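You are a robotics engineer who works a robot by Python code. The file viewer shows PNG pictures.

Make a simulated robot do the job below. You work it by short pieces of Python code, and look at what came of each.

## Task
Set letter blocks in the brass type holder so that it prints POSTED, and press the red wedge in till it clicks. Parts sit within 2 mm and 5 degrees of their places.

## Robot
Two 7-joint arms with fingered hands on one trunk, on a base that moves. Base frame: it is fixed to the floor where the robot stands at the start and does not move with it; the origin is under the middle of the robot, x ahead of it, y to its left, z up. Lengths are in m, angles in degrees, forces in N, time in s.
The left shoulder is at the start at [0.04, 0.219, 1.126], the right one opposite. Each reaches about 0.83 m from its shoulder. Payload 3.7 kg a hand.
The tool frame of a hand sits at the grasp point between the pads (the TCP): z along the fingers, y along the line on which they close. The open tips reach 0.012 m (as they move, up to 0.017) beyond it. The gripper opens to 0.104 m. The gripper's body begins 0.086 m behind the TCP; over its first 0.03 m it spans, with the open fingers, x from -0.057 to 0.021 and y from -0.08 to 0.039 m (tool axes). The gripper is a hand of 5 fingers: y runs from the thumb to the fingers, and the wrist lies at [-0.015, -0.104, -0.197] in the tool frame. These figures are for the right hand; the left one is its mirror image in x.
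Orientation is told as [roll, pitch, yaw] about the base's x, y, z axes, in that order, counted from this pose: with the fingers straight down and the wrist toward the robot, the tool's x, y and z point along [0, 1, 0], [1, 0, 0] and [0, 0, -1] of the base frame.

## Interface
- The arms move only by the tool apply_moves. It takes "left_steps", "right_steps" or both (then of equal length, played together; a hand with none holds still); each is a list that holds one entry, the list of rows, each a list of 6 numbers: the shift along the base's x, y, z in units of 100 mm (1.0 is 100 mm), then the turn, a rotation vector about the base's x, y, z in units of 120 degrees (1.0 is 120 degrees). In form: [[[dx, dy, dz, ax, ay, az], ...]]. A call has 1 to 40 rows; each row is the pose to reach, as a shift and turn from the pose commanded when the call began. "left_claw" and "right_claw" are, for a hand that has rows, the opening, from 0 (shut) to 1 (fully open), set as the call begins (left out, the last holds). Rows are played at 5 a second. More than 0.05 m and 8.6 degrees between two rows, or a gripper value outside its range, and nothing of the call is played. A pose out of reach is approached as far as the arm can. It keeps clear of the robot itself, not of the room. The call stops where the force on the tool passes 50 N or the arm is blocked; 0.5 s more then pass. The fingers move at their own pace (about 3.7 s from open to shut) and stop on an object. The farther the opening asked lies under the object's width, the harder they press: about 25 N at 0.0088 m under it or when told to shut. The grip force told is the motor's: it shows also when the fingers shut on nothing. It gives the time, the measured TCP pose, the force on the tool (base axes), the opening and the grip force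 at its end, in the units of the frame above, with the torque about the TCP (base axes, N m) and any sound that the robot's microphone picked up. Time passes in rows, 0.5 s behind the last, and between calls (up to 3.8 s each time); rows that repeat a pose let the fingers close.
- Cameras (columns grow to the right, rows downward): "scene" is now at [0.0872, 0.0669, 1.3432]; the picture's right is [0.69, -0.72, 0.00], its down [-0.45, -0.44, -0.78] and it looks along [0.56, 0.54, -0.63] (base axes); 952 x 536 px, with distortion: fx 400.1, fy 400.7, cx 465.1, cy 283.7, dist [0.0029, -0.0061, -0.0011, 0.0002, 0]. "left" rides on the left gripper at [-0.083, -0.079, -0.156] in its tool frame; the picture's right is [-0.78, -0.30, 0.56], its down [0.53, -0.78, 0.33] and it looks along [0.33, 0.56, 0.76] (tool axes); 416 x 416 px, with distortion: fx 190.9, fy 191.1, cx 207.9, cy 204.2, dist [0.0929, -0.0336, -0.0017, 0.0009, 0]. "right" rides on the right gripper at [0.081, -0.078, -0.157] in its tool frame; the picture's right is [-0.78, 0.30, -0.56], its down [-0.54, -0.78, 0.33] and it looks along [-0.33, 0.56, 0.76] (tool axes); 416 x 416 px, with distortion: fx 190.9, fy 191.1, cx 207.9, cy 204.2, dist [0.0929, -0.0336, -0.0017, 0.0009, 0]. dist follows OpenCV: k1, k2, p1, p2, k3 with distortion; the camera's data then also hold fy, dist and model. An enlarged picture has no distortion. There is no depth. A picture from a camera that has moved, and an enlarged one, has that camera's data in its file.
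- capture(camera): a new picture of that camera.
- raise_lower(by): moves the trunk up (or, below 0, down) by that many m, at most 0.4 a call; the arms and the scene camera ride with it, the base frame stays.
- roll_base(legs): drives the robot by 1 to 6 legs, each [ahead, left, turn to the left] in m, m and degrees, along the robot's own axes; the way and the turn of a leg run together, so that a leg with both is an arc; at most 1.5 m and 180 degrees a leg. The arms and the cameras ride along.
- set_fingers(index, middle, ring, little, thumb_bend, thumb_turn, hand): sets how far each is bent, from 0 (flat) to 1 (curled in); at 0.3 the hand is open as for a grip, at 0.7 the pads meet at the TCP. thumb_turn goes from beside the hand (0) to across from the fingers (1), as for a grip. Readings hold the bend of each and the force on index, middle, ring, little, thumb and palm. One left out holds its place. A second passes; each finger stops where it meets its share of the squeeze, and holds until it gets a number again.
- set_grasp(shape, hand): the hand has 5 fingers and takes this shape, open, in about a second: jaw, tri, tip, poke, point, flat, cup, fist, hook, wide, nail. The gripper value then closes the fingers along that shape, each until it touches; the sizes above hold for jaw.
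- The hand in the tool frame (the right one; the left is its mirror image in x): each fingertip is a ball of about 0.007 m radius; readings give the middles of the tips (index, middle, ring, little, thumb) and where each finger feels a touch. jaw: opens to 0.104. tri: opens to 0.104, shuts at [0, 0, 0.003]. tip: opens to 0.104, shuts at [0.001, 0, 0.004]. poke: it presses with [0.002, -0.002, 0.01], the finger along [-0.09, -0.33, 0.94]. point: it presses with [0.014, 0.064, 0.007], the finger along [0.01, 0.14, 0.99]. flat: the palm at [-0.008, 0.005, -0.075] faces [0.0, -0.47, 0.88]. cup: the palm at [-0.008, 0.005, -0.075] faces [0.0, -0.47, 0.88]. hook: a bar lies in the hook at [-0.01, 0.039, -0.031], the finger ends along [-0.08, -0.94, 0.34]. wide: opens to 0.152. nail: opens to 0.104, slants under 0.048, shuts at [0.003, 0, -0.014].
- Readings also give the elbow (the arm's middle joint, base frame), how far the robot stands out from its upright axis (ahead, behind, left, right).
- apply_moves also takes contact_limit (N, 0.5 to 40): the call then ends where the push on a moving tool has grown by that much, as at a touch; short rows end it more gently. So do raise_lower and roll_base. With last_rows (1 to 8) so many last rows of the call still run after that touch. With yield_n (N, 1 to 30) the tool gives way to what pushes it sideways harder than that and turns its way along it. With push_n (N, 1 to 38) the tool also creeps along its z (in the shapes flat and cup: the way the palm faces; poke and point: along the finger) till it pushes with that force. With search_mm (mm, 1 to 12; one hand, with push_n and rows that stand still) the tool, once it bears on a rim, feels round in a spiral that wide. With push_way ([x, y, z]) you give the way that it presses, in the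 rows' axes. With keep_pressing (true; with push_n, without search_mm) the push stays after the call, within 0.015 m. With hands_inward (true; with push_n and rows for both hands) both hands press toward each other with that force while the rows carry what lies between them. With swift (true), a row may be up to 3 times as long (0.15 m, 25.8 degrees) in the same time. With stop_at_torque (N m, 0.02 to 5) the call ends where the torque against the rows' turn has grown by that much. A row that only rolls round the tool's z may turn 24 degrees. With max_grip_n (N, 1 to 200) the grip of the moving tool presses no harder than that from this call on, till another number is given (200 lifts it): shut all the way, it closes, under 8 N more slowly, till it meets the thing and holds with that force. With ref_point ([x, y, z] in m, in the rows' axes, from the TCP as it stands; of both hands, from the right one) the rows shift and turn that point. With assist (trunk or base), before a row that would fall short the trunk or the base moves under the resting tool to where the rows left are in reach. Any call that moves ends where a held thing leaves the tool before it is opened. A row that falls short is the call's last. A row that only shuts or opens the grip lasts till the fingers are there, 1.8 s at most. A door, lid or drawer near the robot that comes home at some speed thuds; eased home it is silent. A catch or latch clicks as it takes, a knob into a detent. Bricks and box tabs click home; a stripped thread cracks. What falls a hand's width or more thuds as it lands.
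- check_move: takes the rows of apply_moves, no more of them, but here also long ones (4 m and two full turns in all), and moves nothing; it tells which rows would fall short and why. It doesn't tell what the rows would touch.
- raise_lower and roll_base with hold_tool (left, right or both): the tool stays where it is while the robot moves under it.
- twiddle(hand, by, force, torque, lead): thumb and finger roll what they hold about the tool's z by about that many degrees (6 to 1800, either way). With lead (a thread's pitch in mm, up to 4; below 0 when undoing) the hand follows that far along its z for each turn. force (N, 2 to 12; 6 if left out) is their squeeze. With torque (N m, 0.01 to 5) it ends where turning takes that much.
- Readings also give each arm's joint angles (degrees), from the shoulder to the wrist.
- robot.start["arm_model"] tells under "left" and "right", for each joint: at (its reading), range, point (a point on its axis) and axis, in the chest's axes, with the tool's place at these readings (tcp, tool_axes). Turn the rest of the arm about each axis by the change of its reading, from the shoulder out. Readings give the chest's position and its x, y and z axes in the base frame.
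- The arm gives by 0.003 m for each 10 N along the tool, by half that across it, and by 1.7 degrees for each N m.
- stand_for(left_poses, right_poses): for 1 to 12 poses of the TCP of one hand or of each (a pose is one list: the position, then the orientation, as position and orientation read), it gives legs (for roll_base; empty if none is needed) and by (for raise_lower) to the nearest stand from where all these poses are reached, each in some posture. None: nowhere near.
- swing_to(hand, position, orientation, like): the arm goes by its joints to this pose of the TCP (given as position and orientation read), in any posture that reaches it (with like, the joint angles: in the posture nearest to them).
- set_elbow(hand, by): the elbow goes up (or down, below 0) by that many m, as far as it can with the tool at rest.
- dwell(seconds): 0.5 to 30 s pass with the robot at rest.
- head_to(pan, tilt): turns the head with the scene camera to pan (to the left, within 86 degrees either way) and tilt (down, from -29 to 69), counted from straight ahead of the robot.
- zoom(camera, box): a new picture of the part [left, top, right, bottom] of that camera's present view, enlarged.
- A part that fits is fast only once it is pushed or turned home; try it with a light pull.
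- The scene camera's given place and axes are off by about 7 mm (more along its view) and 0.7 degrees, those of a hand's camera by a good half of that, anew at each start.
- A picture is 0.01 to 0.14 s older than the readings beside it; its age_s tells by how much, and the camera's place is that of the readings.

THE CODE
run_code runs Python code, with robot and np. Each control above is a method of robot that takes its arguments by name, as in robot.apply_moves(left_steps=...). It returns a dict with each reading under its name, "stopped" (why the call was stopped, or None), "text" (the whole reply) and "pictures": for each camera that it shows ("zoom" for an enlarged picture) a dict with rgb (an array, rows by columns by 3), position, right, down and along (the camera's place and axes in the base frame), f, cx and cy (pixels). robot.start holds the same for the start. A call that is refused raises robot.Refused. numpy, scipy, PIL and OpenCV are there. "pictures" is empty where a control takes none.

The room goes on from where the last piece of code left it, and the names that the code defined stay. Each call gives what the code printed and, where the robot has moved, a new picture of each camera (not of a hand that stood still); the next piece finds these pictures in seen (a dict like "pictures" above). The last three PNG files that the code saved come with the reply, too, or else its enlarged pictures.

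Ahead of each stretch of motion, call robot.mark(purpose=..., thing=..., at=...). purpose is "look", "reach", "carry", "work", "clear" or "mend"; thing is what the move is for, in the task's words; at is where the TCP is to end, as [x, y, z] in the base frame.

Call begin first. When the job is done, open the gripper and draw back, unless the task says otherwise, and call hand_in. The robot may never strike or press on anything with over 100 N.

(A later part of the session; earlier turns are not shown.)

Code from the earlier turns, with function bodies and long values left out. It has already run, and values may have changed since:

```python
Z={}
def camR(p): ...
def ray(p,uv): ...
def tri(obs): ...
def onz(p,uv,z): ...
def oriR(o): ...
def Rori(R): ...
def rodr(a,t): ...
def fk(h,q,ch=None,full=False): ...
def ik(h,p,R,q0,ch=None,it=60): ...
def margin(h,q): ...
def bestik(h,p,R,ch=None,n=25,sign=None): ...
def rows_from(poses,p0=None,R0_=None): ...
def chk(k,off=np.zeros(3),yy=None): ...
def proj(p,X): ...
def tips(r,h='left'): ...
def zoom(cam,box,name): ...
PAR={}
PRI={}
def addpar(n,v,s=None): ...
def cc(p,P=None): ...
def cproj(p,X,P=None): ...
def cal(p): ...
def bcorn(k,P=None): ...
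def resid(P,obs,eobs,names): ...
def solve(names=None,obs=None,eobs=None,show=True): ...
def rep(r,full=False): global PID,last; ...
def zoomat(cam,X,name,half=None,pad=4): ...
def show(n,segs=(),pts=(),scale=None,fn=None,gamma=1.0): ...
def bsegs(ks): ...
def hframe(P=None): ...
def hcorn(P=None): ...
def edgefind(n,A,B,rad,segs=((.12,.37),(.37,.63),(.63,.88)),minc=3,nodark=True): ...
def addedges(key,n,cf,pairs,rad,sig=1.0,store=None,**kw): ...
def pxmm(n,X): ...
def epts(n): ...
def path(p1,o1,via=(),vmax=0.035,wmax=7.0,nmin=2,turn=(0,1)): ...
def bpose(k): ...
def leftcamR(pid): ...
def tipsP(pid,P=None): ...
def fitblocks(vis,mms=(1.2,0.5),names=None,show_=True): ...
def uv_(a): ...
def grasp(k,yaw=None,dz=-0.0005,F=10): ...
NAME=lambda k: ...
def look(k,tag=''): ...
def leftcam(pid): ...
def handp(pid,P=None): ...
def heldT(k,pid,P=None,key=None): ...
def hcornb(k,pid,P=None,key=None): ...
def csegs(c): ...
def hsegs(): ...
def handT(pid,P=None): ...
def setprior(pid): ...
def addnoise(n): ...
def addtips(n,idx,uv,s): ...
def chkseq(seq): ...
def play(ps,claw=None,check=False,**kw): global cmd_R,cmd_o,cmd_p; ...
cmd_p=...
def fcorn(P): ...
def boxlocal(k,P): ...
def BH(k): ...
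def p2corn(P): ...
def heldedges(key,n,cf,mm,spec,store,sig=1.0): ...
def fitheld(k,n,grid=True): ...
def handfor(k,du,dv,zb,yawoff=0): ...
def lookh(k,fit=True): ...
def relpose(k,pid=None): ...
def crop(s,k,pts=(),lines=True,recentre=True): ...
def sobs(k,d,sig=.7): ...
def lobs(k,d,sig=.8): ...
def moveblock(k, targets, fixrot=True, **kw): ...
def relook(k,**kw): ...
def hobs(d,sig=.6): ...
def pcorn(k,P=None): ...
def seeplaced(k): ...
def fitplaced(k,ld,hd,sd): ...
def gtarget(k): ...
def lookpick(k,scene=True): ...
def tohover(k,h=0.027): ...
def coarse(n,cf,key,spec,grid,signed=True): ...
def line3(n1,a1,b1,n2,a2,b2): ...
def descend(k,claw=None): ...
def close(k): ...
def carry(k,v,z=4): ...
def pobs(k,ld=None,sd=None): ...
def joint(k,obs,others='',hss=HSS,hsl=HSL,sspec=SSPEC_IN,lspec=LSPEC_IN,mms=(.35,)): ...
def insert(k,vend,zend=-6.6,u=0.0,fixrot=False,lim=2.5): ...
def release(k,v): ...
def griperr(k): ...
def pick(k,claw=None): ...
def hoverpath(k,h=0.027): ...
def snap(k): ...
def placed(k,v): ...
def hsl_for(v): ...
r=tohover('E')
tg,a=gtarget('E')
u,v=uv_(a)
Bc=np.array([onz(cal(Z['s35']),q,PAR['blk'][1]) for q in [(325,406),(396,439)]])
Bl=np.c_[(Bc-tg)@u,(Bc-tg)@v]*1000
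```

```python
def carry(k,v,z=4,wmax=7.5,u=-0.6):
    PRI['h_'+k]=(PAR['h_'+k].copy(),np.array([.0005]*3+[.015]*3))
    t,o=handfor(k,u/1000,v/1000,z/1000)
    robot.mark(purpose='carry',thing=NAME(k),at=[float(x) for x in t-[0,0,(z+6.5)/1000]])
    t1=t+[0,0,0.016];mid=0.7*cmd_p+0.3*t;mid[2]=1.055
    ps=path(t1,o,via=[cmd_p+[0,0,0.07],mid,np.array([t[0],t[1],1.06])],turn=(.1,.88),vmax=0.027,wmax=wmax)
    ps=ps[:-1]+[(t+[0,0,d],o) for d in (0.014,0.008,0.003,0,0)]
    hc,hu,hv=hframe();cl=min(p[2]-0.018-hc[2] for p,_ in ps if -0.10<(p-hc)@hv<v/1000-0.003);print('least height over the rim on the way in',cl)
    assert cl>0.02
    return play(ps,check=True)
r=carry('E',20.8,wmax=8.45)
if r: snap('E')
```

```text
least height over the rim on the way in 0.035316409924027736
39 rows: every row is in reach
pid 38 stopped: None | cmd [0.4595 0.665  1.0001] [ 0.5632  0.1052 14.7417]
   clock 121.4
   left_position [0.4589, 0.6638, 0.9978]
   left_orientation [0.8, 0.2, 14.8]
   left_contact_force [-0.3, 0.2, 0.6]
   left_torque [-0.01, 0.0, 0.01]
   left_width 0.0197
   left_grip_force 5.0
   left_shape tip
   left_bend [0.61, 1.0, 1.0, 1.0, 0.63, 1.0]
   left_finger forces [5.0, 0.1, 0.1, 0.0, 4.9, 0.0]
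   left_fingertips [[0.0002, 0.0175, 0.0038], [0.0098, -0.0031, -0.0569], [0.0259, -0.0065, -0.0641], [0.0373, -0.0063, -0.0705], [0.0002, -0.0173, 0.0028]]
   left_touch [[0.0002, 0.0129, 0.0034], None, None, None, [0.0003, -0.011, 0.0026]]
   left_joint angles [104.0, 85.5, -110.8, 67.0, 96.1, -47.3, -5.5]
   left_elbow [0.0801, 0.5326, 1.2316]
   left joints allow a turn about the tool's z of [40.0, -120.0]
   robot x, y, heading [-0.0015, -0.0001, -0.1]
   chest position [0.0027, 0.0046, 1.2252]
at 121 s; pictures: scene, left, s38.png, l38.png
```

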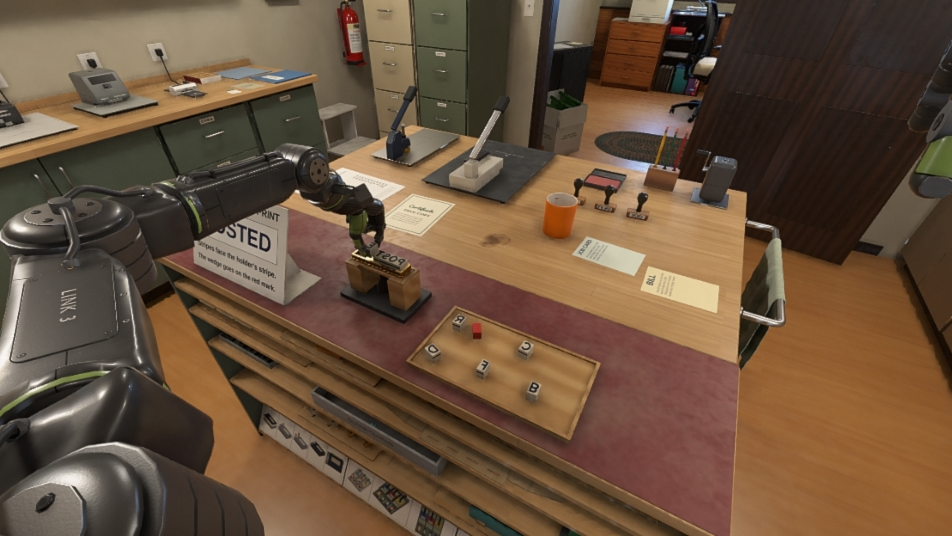

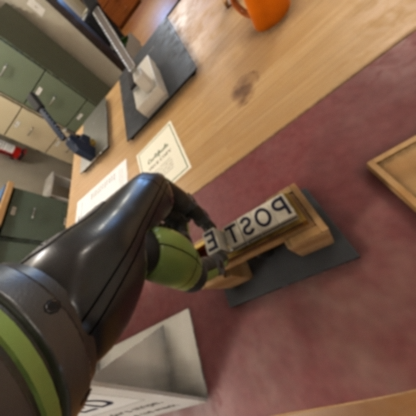

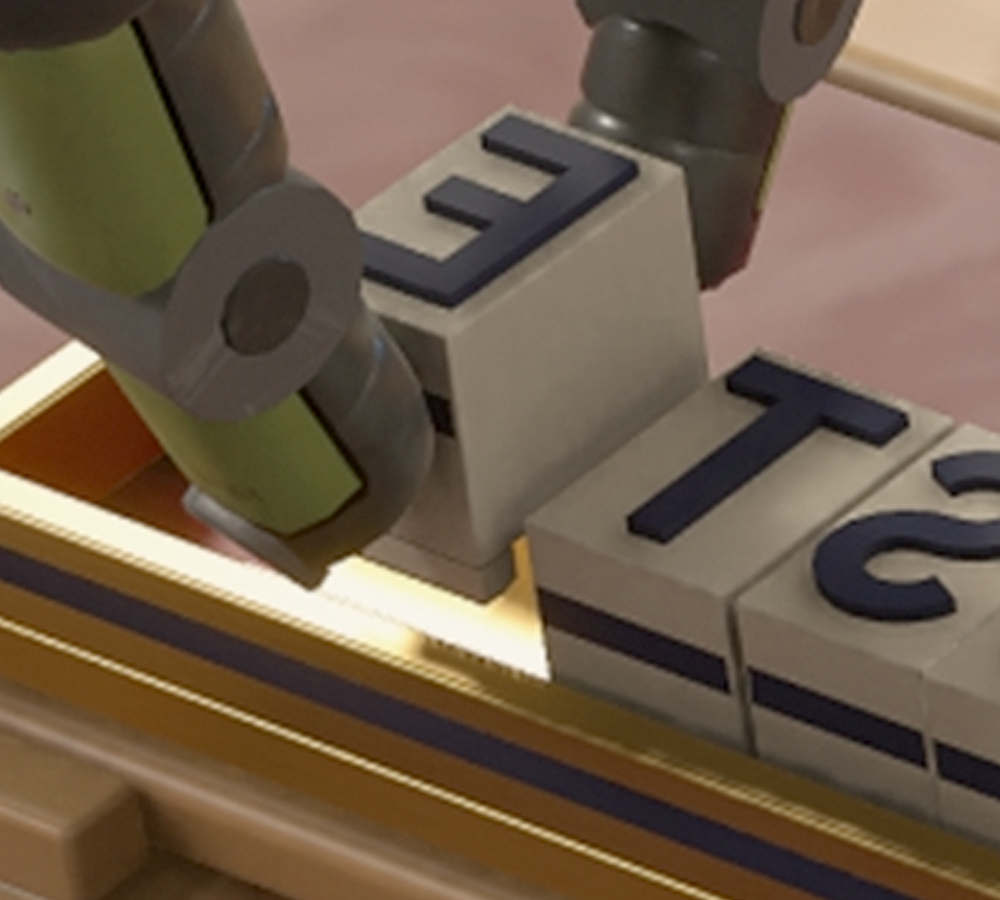

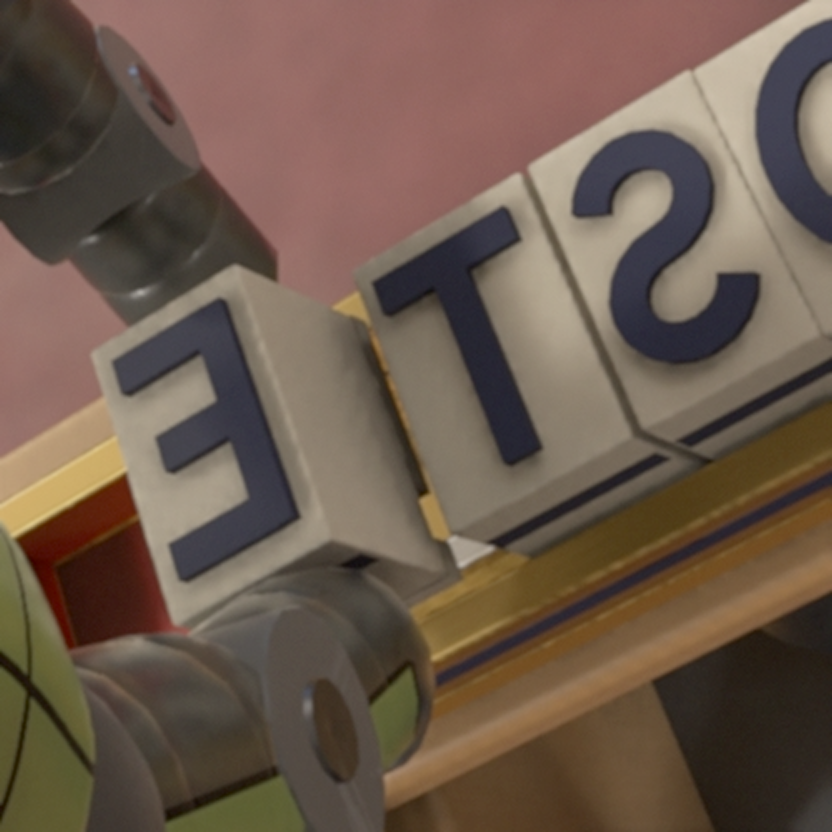

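```python
ob=[sobs('E',{2:(510,105),3:(684,168),0:(447,335),4:(483,605)}),lobs('E',{3:(235,263),2:(90,353),0:(334,538),1:(175,628),4:(461,579)})]+pobs('T',{3:(520,171),2:(354,273),0:(635,434),1:(453,532)},{2:(758,346),3:(952,421),0:(729,598),1:(524,520)})
HSS=[((0,1),((.03,.15),(.15,.3),(.3,.5),(.55,.7),(.7,.85),(.85,.95))),((1,2),((.1,.3),(.3,.5))),((3,0),((.1,.5),(.5,.9)))]
st=joint('E',ob,'T',hss=HSS,hsl=hsl_for(20.8))
```

```text
corners only [-0.759  20.6165  4.6401] [1.1876 0.7899 0.3608]
held [0.6773 0.1951 3.4209] [ 0.3568  0.6105 -0.4129] rms 0.8834116255388804
bottom centre in holder mm [-0.8594 20.544   4.7488] rot [1.1518 0.835  0.3387] hand [0.4596 0.6646 1.0006] [ 0.8012  0.2141 14.6948] n [-1.0338 -0.4078  0.4855] [ 0.109  -0.0821  0.0196]
placed T [ 0.3753  0.9075 -9.3094] [0.032  0.1786 0.1312]
at 121 s; pictures: s38.png, l38.png
```

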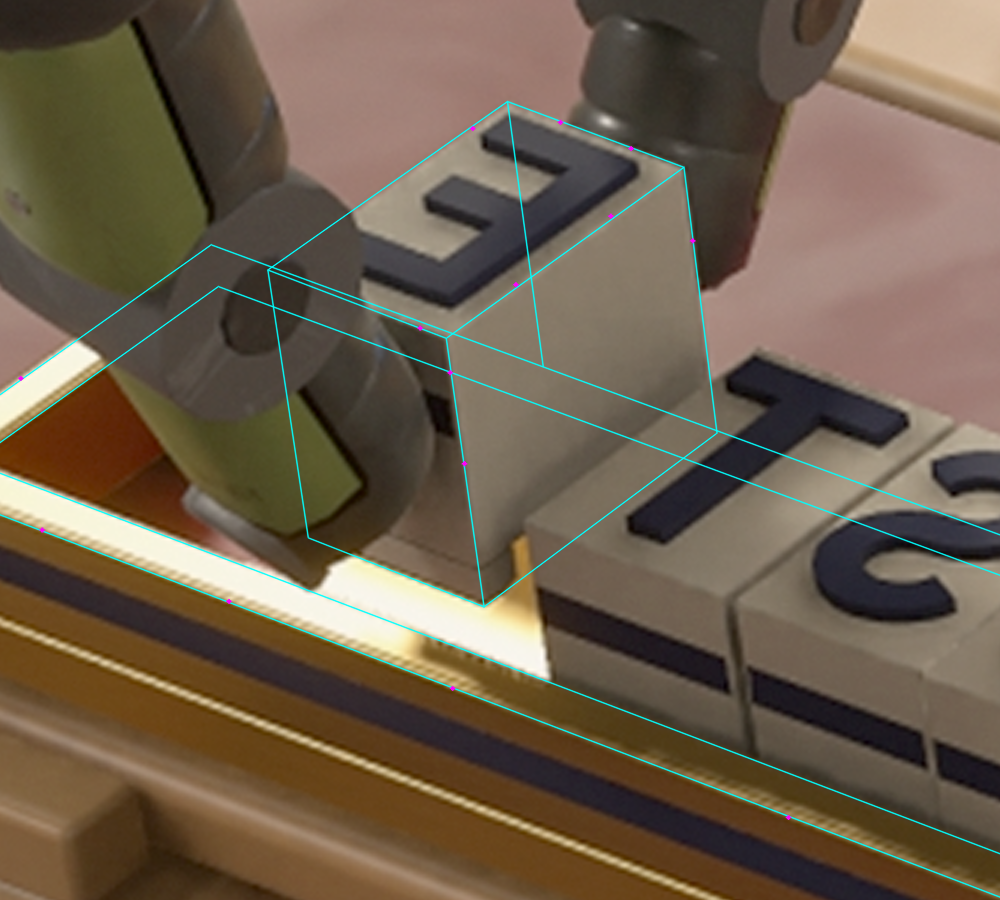

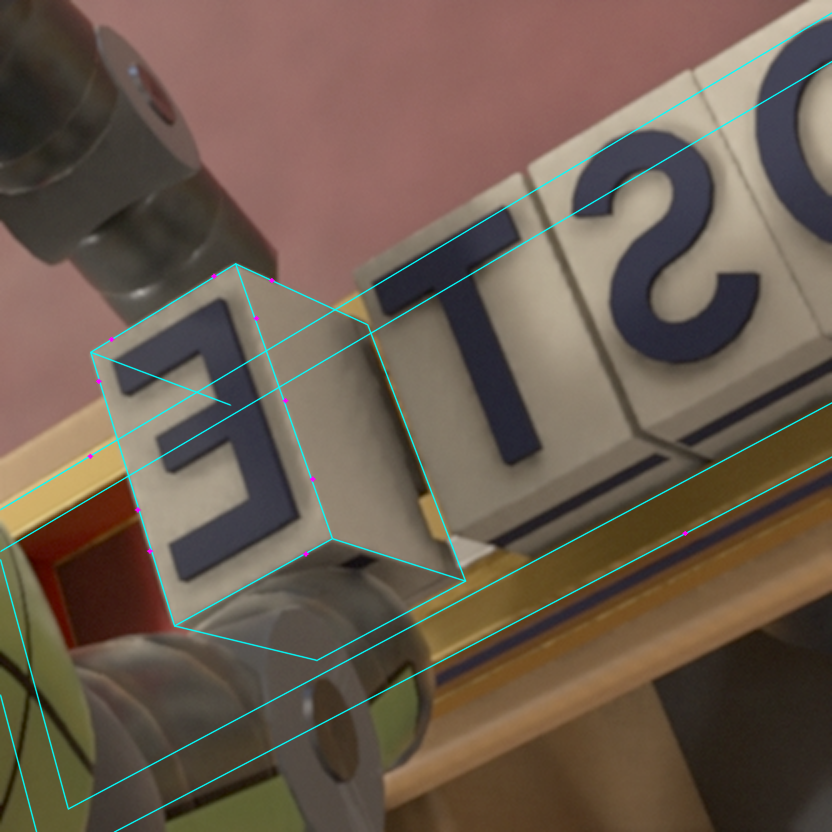

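```python
r=insert('E',15.6,zend=-5.6,u=0.1)
snap('E')
```

```text
pid 39 stopped: None | cmd [0.4616 0.6604 0.9897] [ 0.5632  0.1052 14.7417]
   clock 124.7
   left_position [0.4608, 0.6599, 0.9898]
   left_orientation [0.8, 0.2, 14.8]
   left_contact_force [-0.1, 2.7, 0.6]
   left_torque [0.03, 0.01, 0.03]
   left_width 0.0198
   left_grip_force 4.8
   left_shape tip
   left_bend [0.61, 1.0, 1.0, 1.0, 0.63, 1.0]
   left_finger forces [4.6, 0.0, 0.1, 0.0, 4.7, 0.0]
   left_fingertips [[0.0006, 0.0168, 0.0042], [0.0098, -0.0031, -0.0569], [0.0257, -0.0051, -0.0634], [0.0373, -0.0063, -0.0705], [0.0002, -0.0173, 0.0028]]
   left_touch [[0.0006, 0.0122, 0.0038], None, None, None, [0.0006, -0.0117, 0.0024]]
   left_joint angles [102.5, 85.1, -111.2, 67.7, 96.0, -45.3, -4.3]
   left_elbow [0.0873, 0.5364, 1.2278]
   left joints allow a turn about the tool's z of [40.0, -120.0]
   robot x, y, heading [-0.0015, -0.0001, -0.1]
   chest position [0.0025, 0.005, 1.2252]
at 125 s; pictures: scene, left, s39.png, l39.png
```

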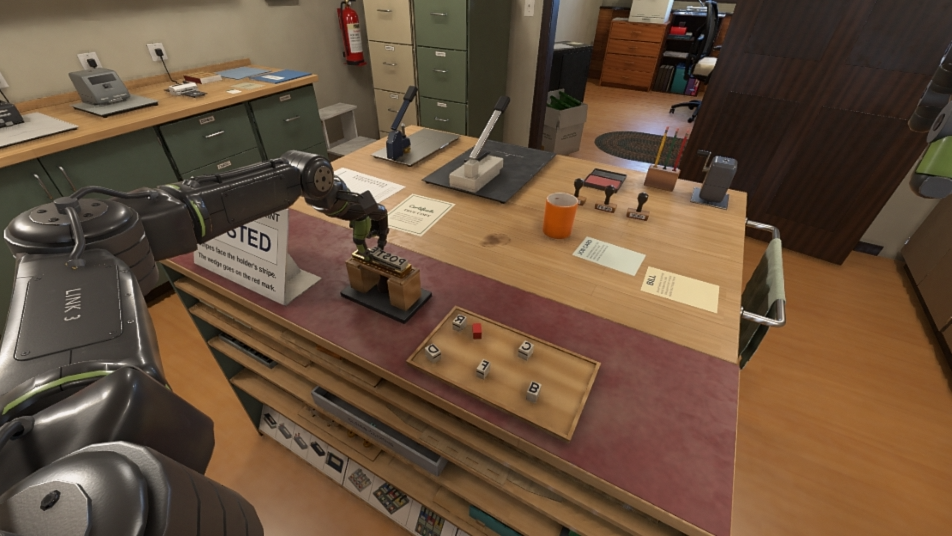

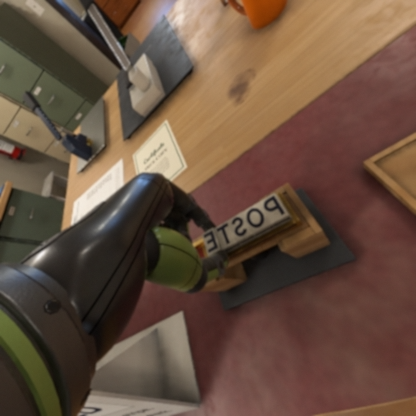

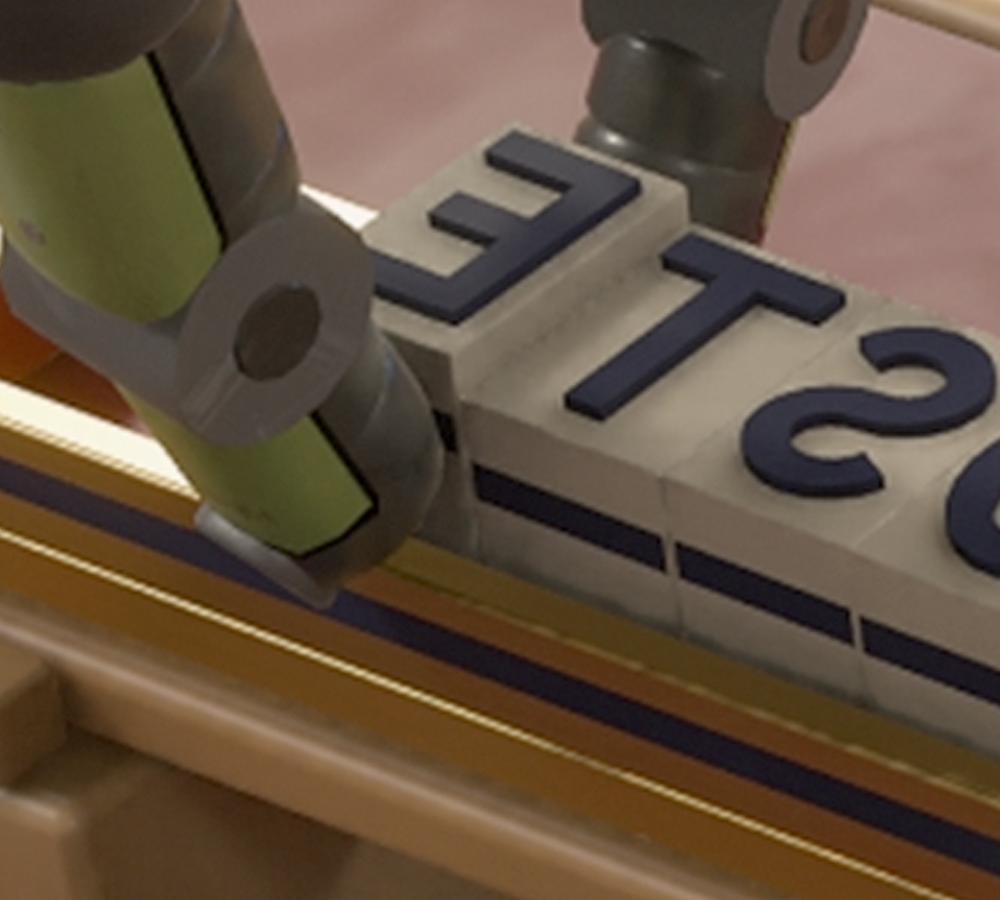

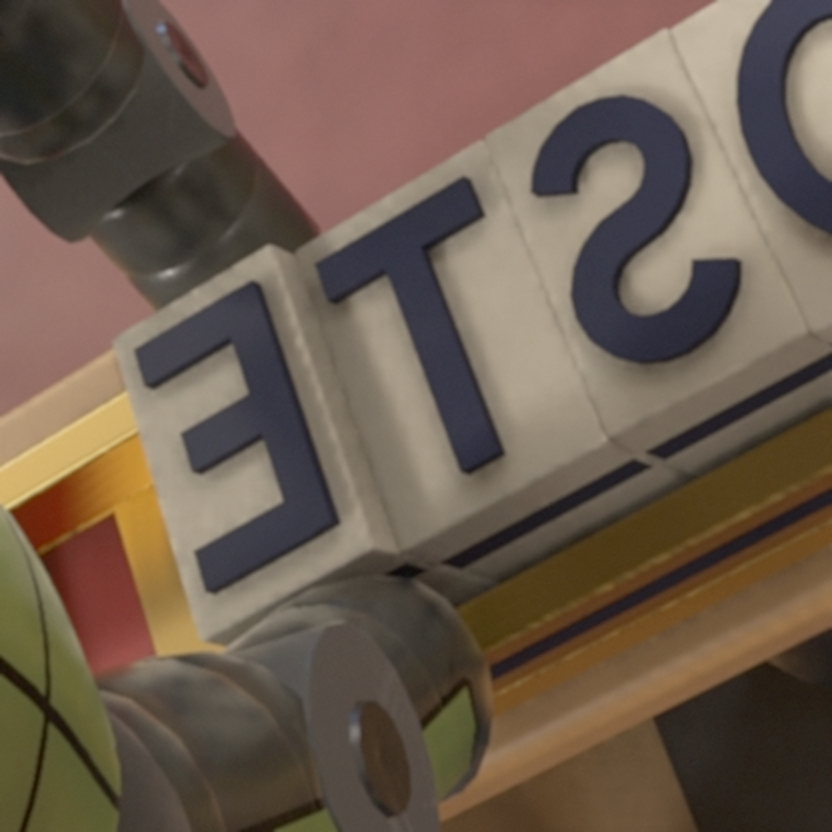

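```python
placed('T',0.2);placed('S',-16.05)
release('E',16.2)
ps=hoverpath('D');play(ps+[(gtarget('D')[0],ps[-1][1])],check='only')
zoomat('left',np.array([[0.30,0.773,0.88],[0.40,0.80,0.88],[0.33,0.78,1.07]]),'l40card',pad=10);show('l40card')
```

```text
pid 40 stopped: None | cmd [0.4616 0.6604 0.9897] [ 0.5632  0.1052 14.7417]
   clock 126.2
   left_position [0.4634, 0.6591, 0.99]
   left_orientation [0.8, 0.2, 14.8]
   left_contact_force [-0.4, -0.5, 0.8]
   left_mean force [-0.24, 0.65, -0.04]
   left_torque [0.0, 0.01, 0.02]
   left_width 0.0382
   left_grip_force 0.0
   left_shape tip
   left_bend [0.54, 0.93, 0.96, 0.96, 0.55, 1.0]
   left_finger forces [0.1, 0.1, 0.0, 0.0, 0.0, 0.1]
   left_fingertips [[-0.0004, 0.0273, 0.0043], [0.0098, -0.0039, -0.0466], [0.0254, -0.0057, -0.0569], [0.037, -0.0068, -0.0614], [0.0002, -0.0281, 0.0027]]
   left_joint angles [102.5, 85.1, -111.2, 67.7, 96.0, -45.3, -4.2]
   left_elbow [0.0873, 0.5364, 1.2278]
   left joints allow a turn about the tool's z of [40.0, -120.0]
   robot x, y, heading [-0.0015, -0.0001, -0.1]
   chest position [0.0027, 0.0045, 1.2252]
16 rows: every row is in reach
at 126 s; pictures: scene, left, s40.png, l40.png, l40card.png
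```

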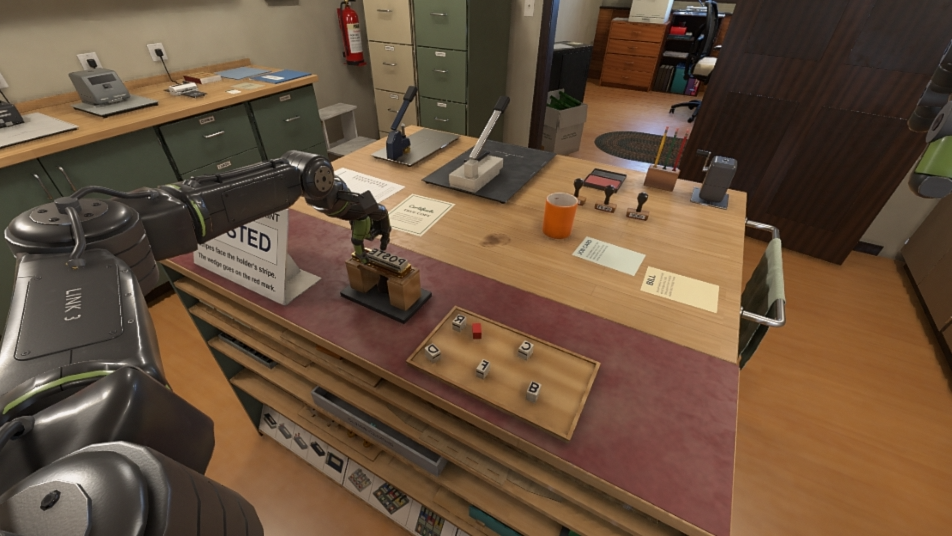

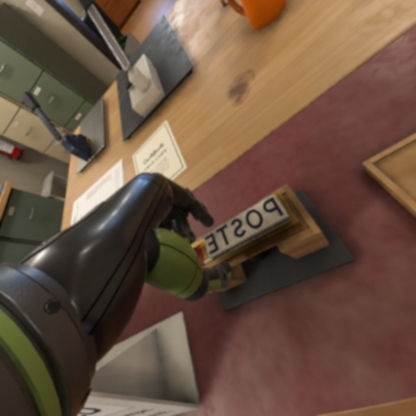

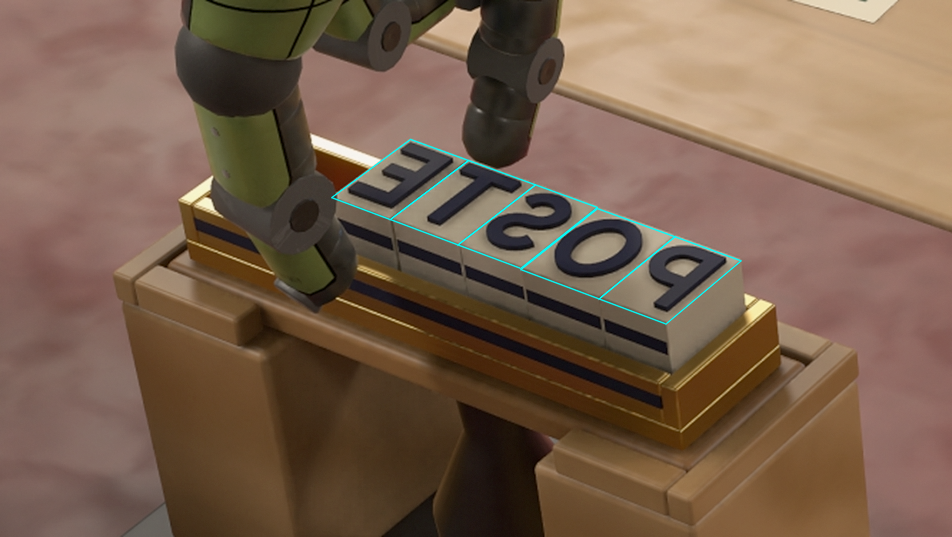

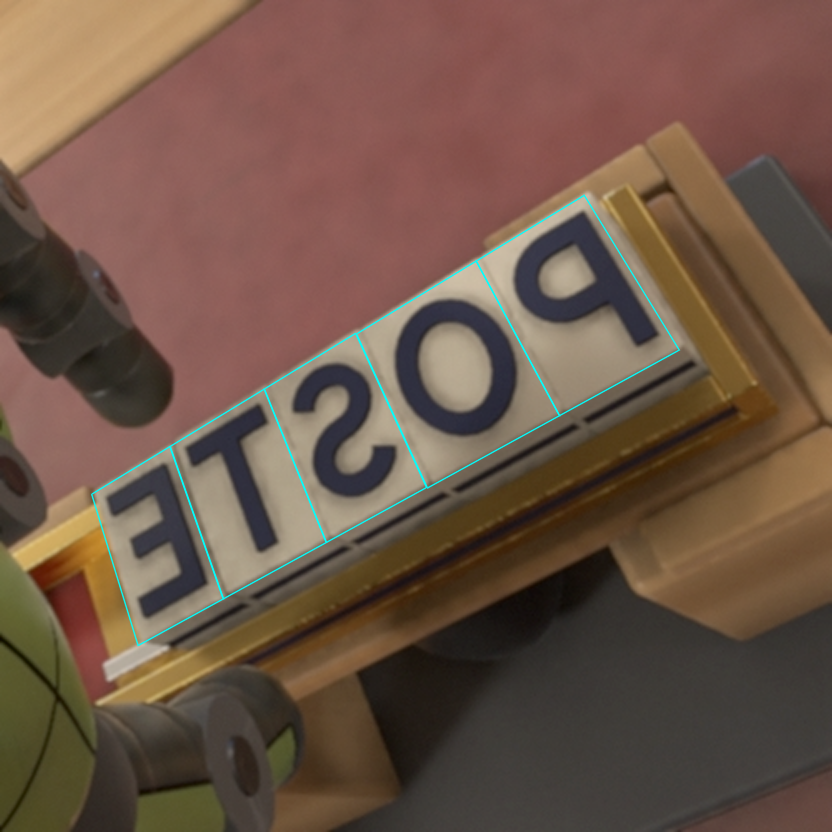

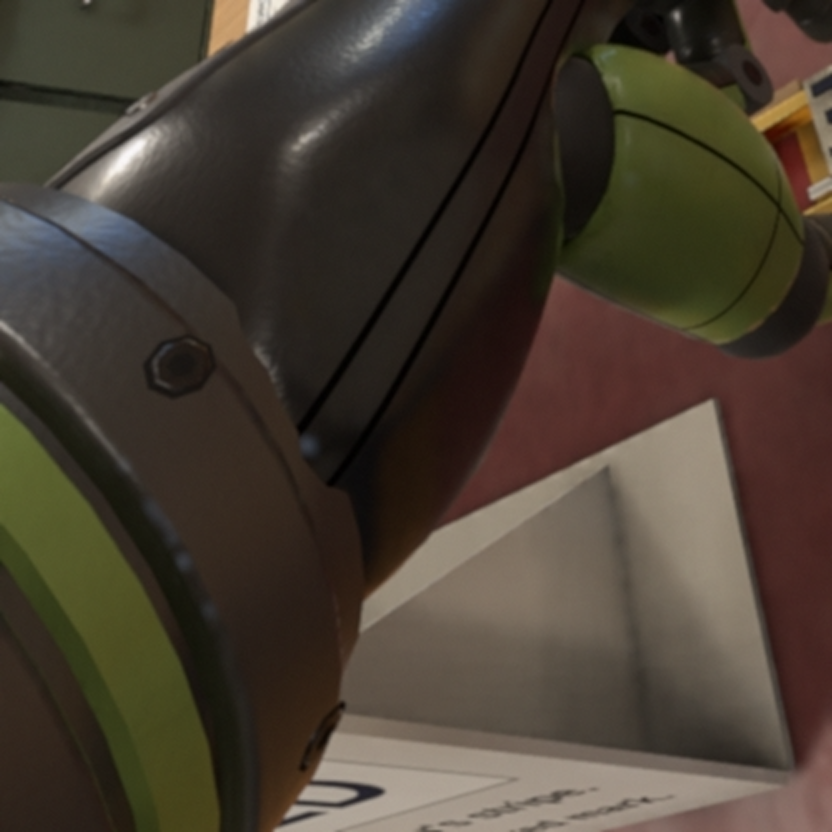

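```python
r=tohover('D')
if r: lookpick('D')
```

```text
15 rows: every row is in reach
pid 41 stopped: None | cmd [0.4148 0.4416 0.9338] [ 0.     0.    83.354]
   clock 130.3
   left_position [0.4145, 0.4411, 0.9341]
   left_orientation [0.0, -0.2, 83.4]
   left_contact_force [-0.1, -0.2, -0.2]
   left_torque [0.0, 0.0, -0.01]
   left_width 0.0385
   left_grip_force 0.1
   left_shape tip
   left_bend [0.54, 0.93, 0.95, 0.96, 0.55, 1.0]
   left_finger forces [0.0, 0.1, 0.1, 0.0, 0.1, 0.0]
   left_fingertips [[-0.0004, 0.0273, 0.0043], [0.0098, -0.0039, -0.0466], [0.0249, -0.0067, -0.0559], [0.0357, -0.0082, -0.0619], [0.0002, -0.0281, 0.0027]]
   left_joint angles [93.5, 69.5, -112.8, 111.4, 54.4, -94.7, 129.8]
   left_elbow [0.1701, 0.5092, 1.2262]
   left joints allow a turn about the tool's z of [270.0, -60.0]
   robot x, y, heading [-0.0015, -0.0001, -0.1]
   chest position [0.0018, 0.0025, 1.2269]
hand [0.4148 0.4415 0.934 ] [ 0.0044 -0.1161 83.3651] n [-0.5293  0.454  -0.1704] | from grasp u,v,z -0.05021183205605129 -0.0039339520404923075 27.23534062749755 yaw 83.35396841436236
at 130 s; pictures: scene, left, l41.png, s41.png
```

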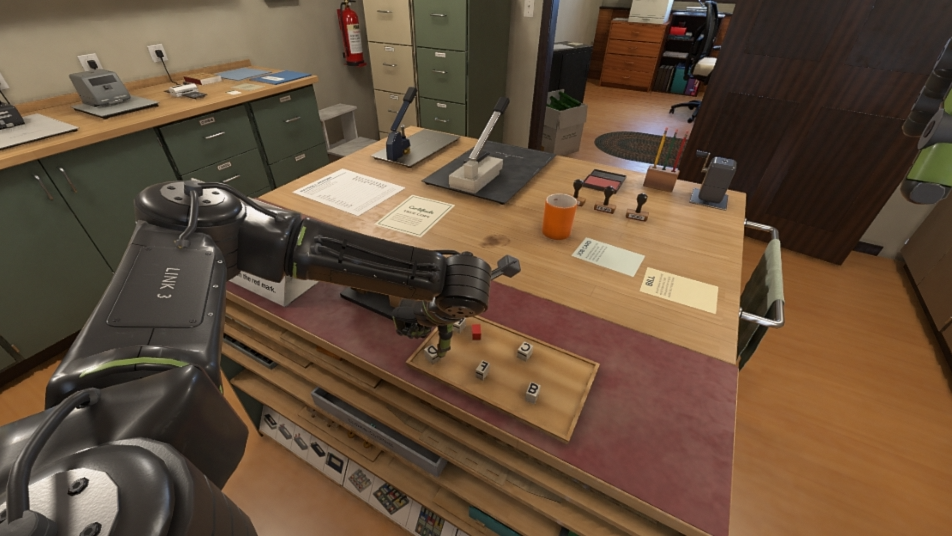

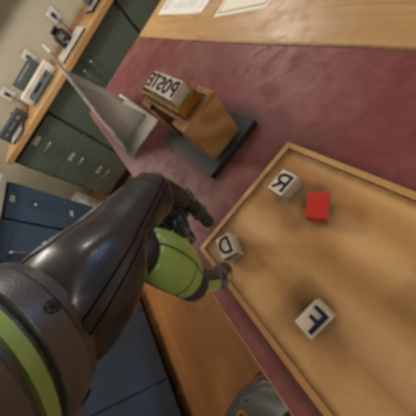

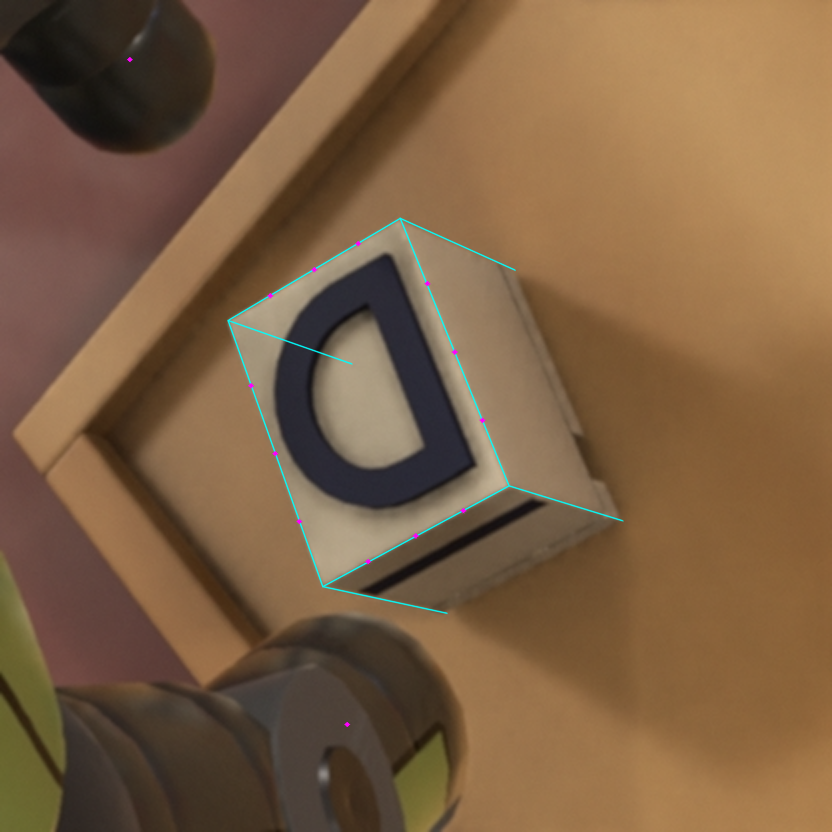

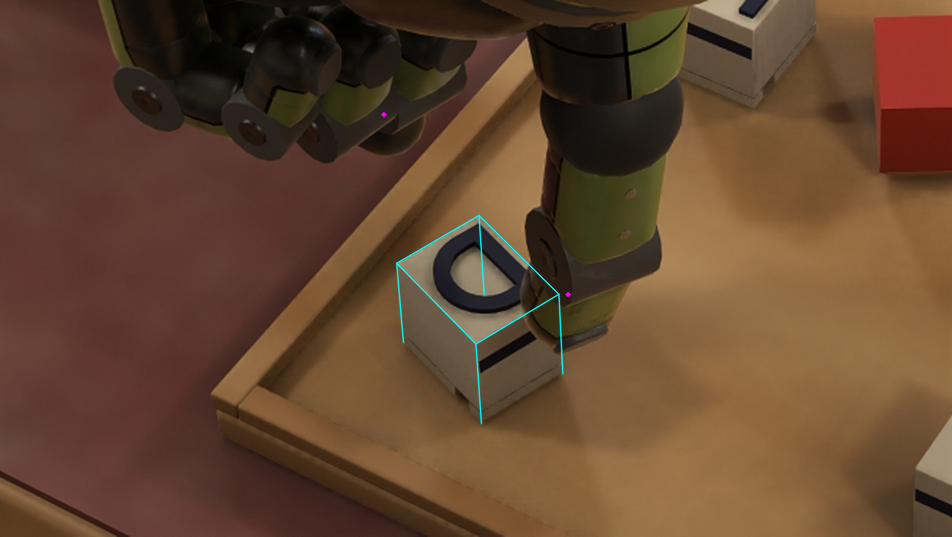

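```python
zoomat('left',bcorn('W'),'l41W',pad=8);show('l41W',gamma=.6)
pick('D',0.345)
```

```text
from grasp -0.05021183205605129 -0.0039339520404923075 27.23534062749755
7 rows: every row is in reach
pid 42 stopped: None | cmd [0.4148 0.4416 0.9066] [ 0.     0.    83.354]
   clock 132.1
   left_position [0.414, 0.4411, 0.906]
   left_orientation [0.0, -0.2, 83.4]
   left_contact_force [-0.3, 0.8, 1.0]
   left_torque [0.02, -0.01, -0.02]
   left_width 0.0328
   left_grip_force 0.2
   left_shape tip
   left_bend [0.55, 0.93, 0.95, 0.96, 0.57, 1.0]
   left_finger forces [0.0, 0.0, 0.1, 0.1, 0.0, 0.0]
   left_fingertips [[-0.0007, 0.025, 0.0053], [0.0098, -0.0039, -0.0466], [0.0245, -0.0068, -0.0554], [0.0377, -0.0082, -0.0622], [0.0001, -0.026, 0.0036]]
   left_joint angles [89.7, 68.1, -113.5, 109.5, 52.3, -91.6, 132.0]
   left_elbow [0.174, 0.5081, 1.2217]
   left joints allow a turn about the tool's z of [90.0, -60.0]
   robot x, y, heading [-0.0015, -0.0001, -0.1]
   chest position [0.0016, 0.0026, 1.2269]
hand [0.4147 0.4417 0.9065] [ 0.0164 -0.1084 83.4117] n [-0.9845  0.1048 -0.0694] | from grasp u,v,z 0.13510396863502327 0.17144760710303364 -0.2652430294211028 yaw 83.35396841436236
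pid 43 stopped: None | cmd [0.4148 0.4416 0.9066] [ 0.     0.    83.354]
   clock 133.8
   left_position [0.4141, 0.4409, 0.906]
   left_orientation [0.0, -0.2, 83.4]
   left_contact_force [1.1, 0.1, 0.7]
   left_mean force [-0.17, -0.12, 0.13]
   left_torque [0.0, 0.02, -0.03]
   left_width 0.0184
   left_grip_force 5.6
   left_shape tip
   left_bend [0.62, 0.98, 1.0, 1.0, 0.62, 1.0]
   left_finger forces [5.2, 0.0, 0.0, 0.0, 5.2, 0.0]
   left_fingertips [[0.0, 0.0161, 0.0034], [0.0077, -0.0041, -0.0544], [0.0251, -0.0069, -0.0616], [0.0358, -0.008, -0.0679], [0.0006, -0.0193, 0.0029]]
   left_touch [[0.0, 0.0109, 0.0037], None, None, None, [0.0001, -0.0131, 0.0028]]
   left_joint angles [89.7, 68.1, -113.5, 109.5, 52.3, -91.6, 132.0]
   left_elbow [0.174, 0.5081, 1.2217]
   left joints allow a turn about the tool's z of [90.0, -60.0]
   robot x, y, heading [-0.0015, -0.0001, -0.1]
   chest position [0.0017, 0.0026, 1.2269]
held D u,v,z mm [-0.724  -0.0432  3.483 ] rot deg [-0.3225  0.7509 -0.5795] rms 1.1291001457056256
at 134 s; pictures: scene, left, l41W.png, l42.png, l43.png
```

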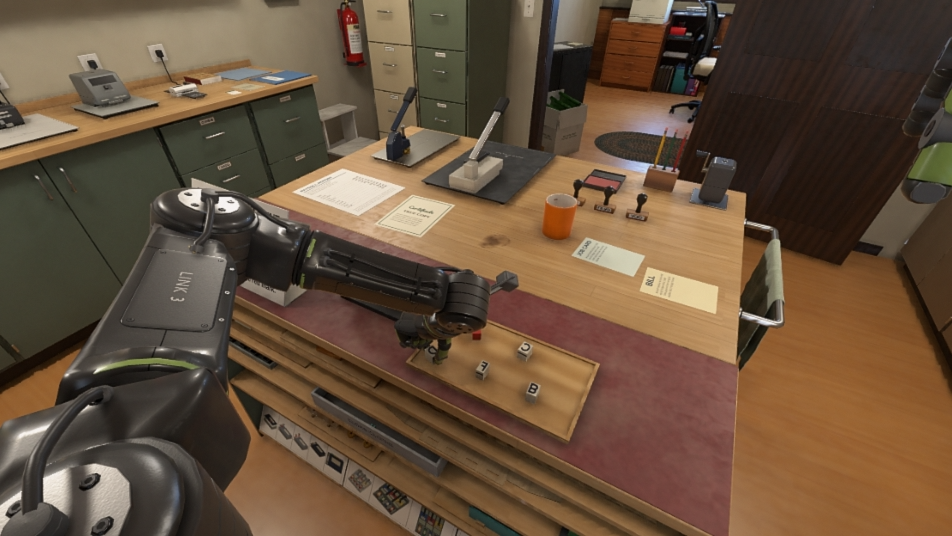

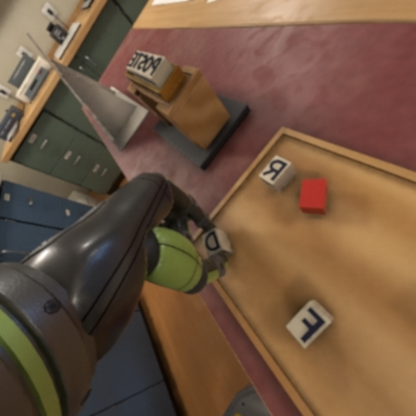

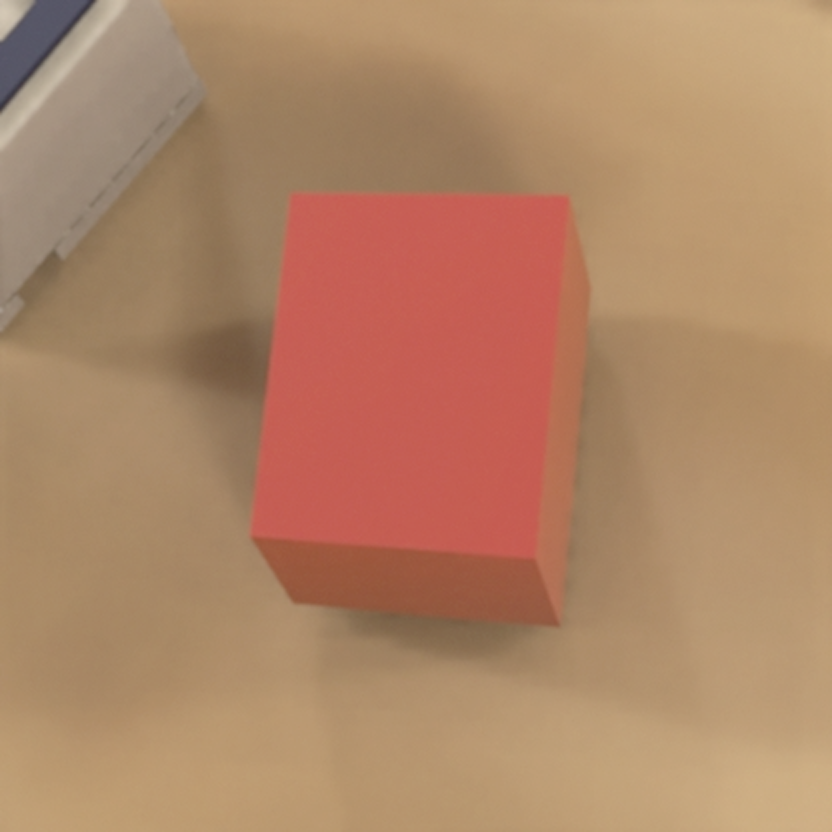

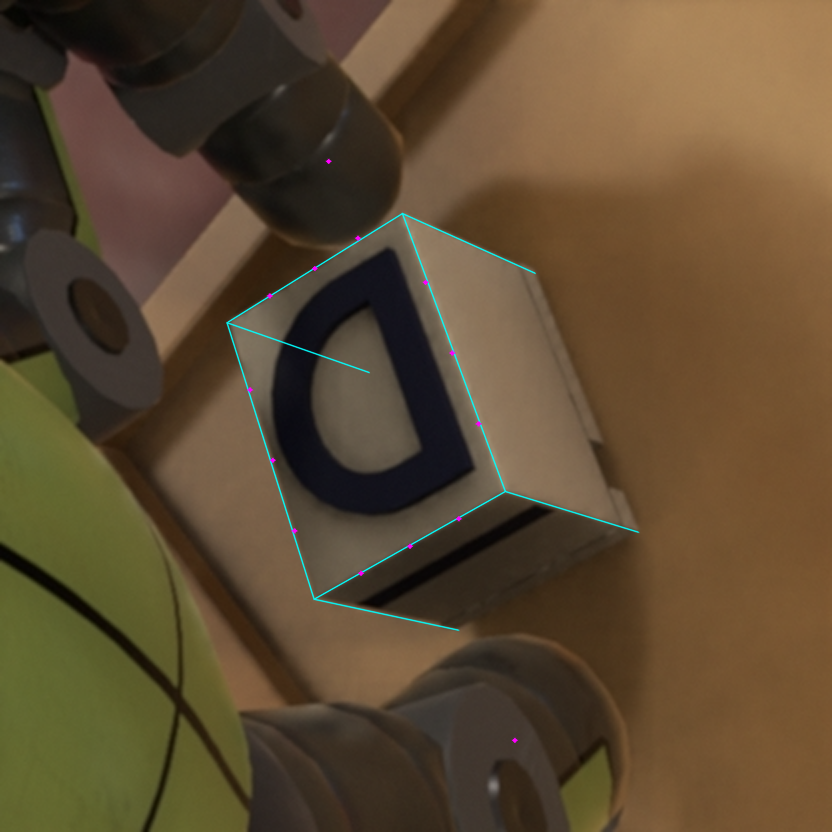

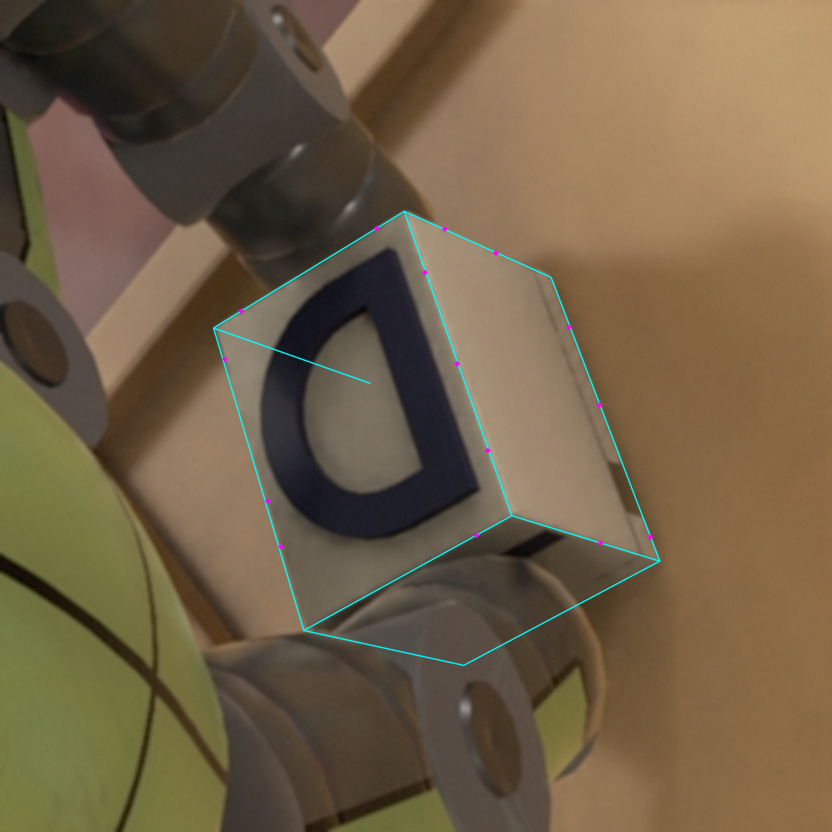

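```python
r=carry('D',36.7)
if r: snap('D')
```

```text
least height over the rim on the way in 0.03818177006971424
22 rows: every row is in reach
pid 44 stopped: None | cmd [0.4569 0.6813 0.9998] [ 0.3187 -0.7525 14.5227]
   clock 138.4
   left_position [0.4568, 0.6823, 0.9994]
   left_orientation [0.4, -0.5, 14.6]
   left_contact_force [-0.4, -0.5, 0.1]
   left_torque [-0.05, -0.01, -0.02]
   left_width 0.0184
   left_grip_force 4.5
   left_shape tip
   left_bend [0.62, 1.0, 1.0, 1.0, 0.62, 1.0]
   left_finger forces [5.1, 0.1, 0.1, 0.0, 5.2, 0.1]
   left_fingertips [[0.0, 0.0161, 0.0034], [0.0079, -0.0028, -0.057], [0.0246, -0.0057, -0.0641], [0.0371, -0.0062, -0.0692], [0.0006, -0.0193, 0.0029]]
   left_touch [[0.0001, 0.0107, 0.0048], None, None, None, [-0.0002, -0.0115, 0.0028]]
   left_joint angles [101.8, 84.8, -109.5, 62.3, 100.9, -46.3, -11.3]
   left_elbow [0.0869, 0.5354, 1.232]
   left joints allow a turn about the tool's z of [30.0, -120.0]
   robot x, y, heading [-0.0015, -0.0001, -0.1]
   chest position [0.0028, 0.0029, 1.2259]
at 138 s; pictures: scene, left, s44.png, l44.png
```

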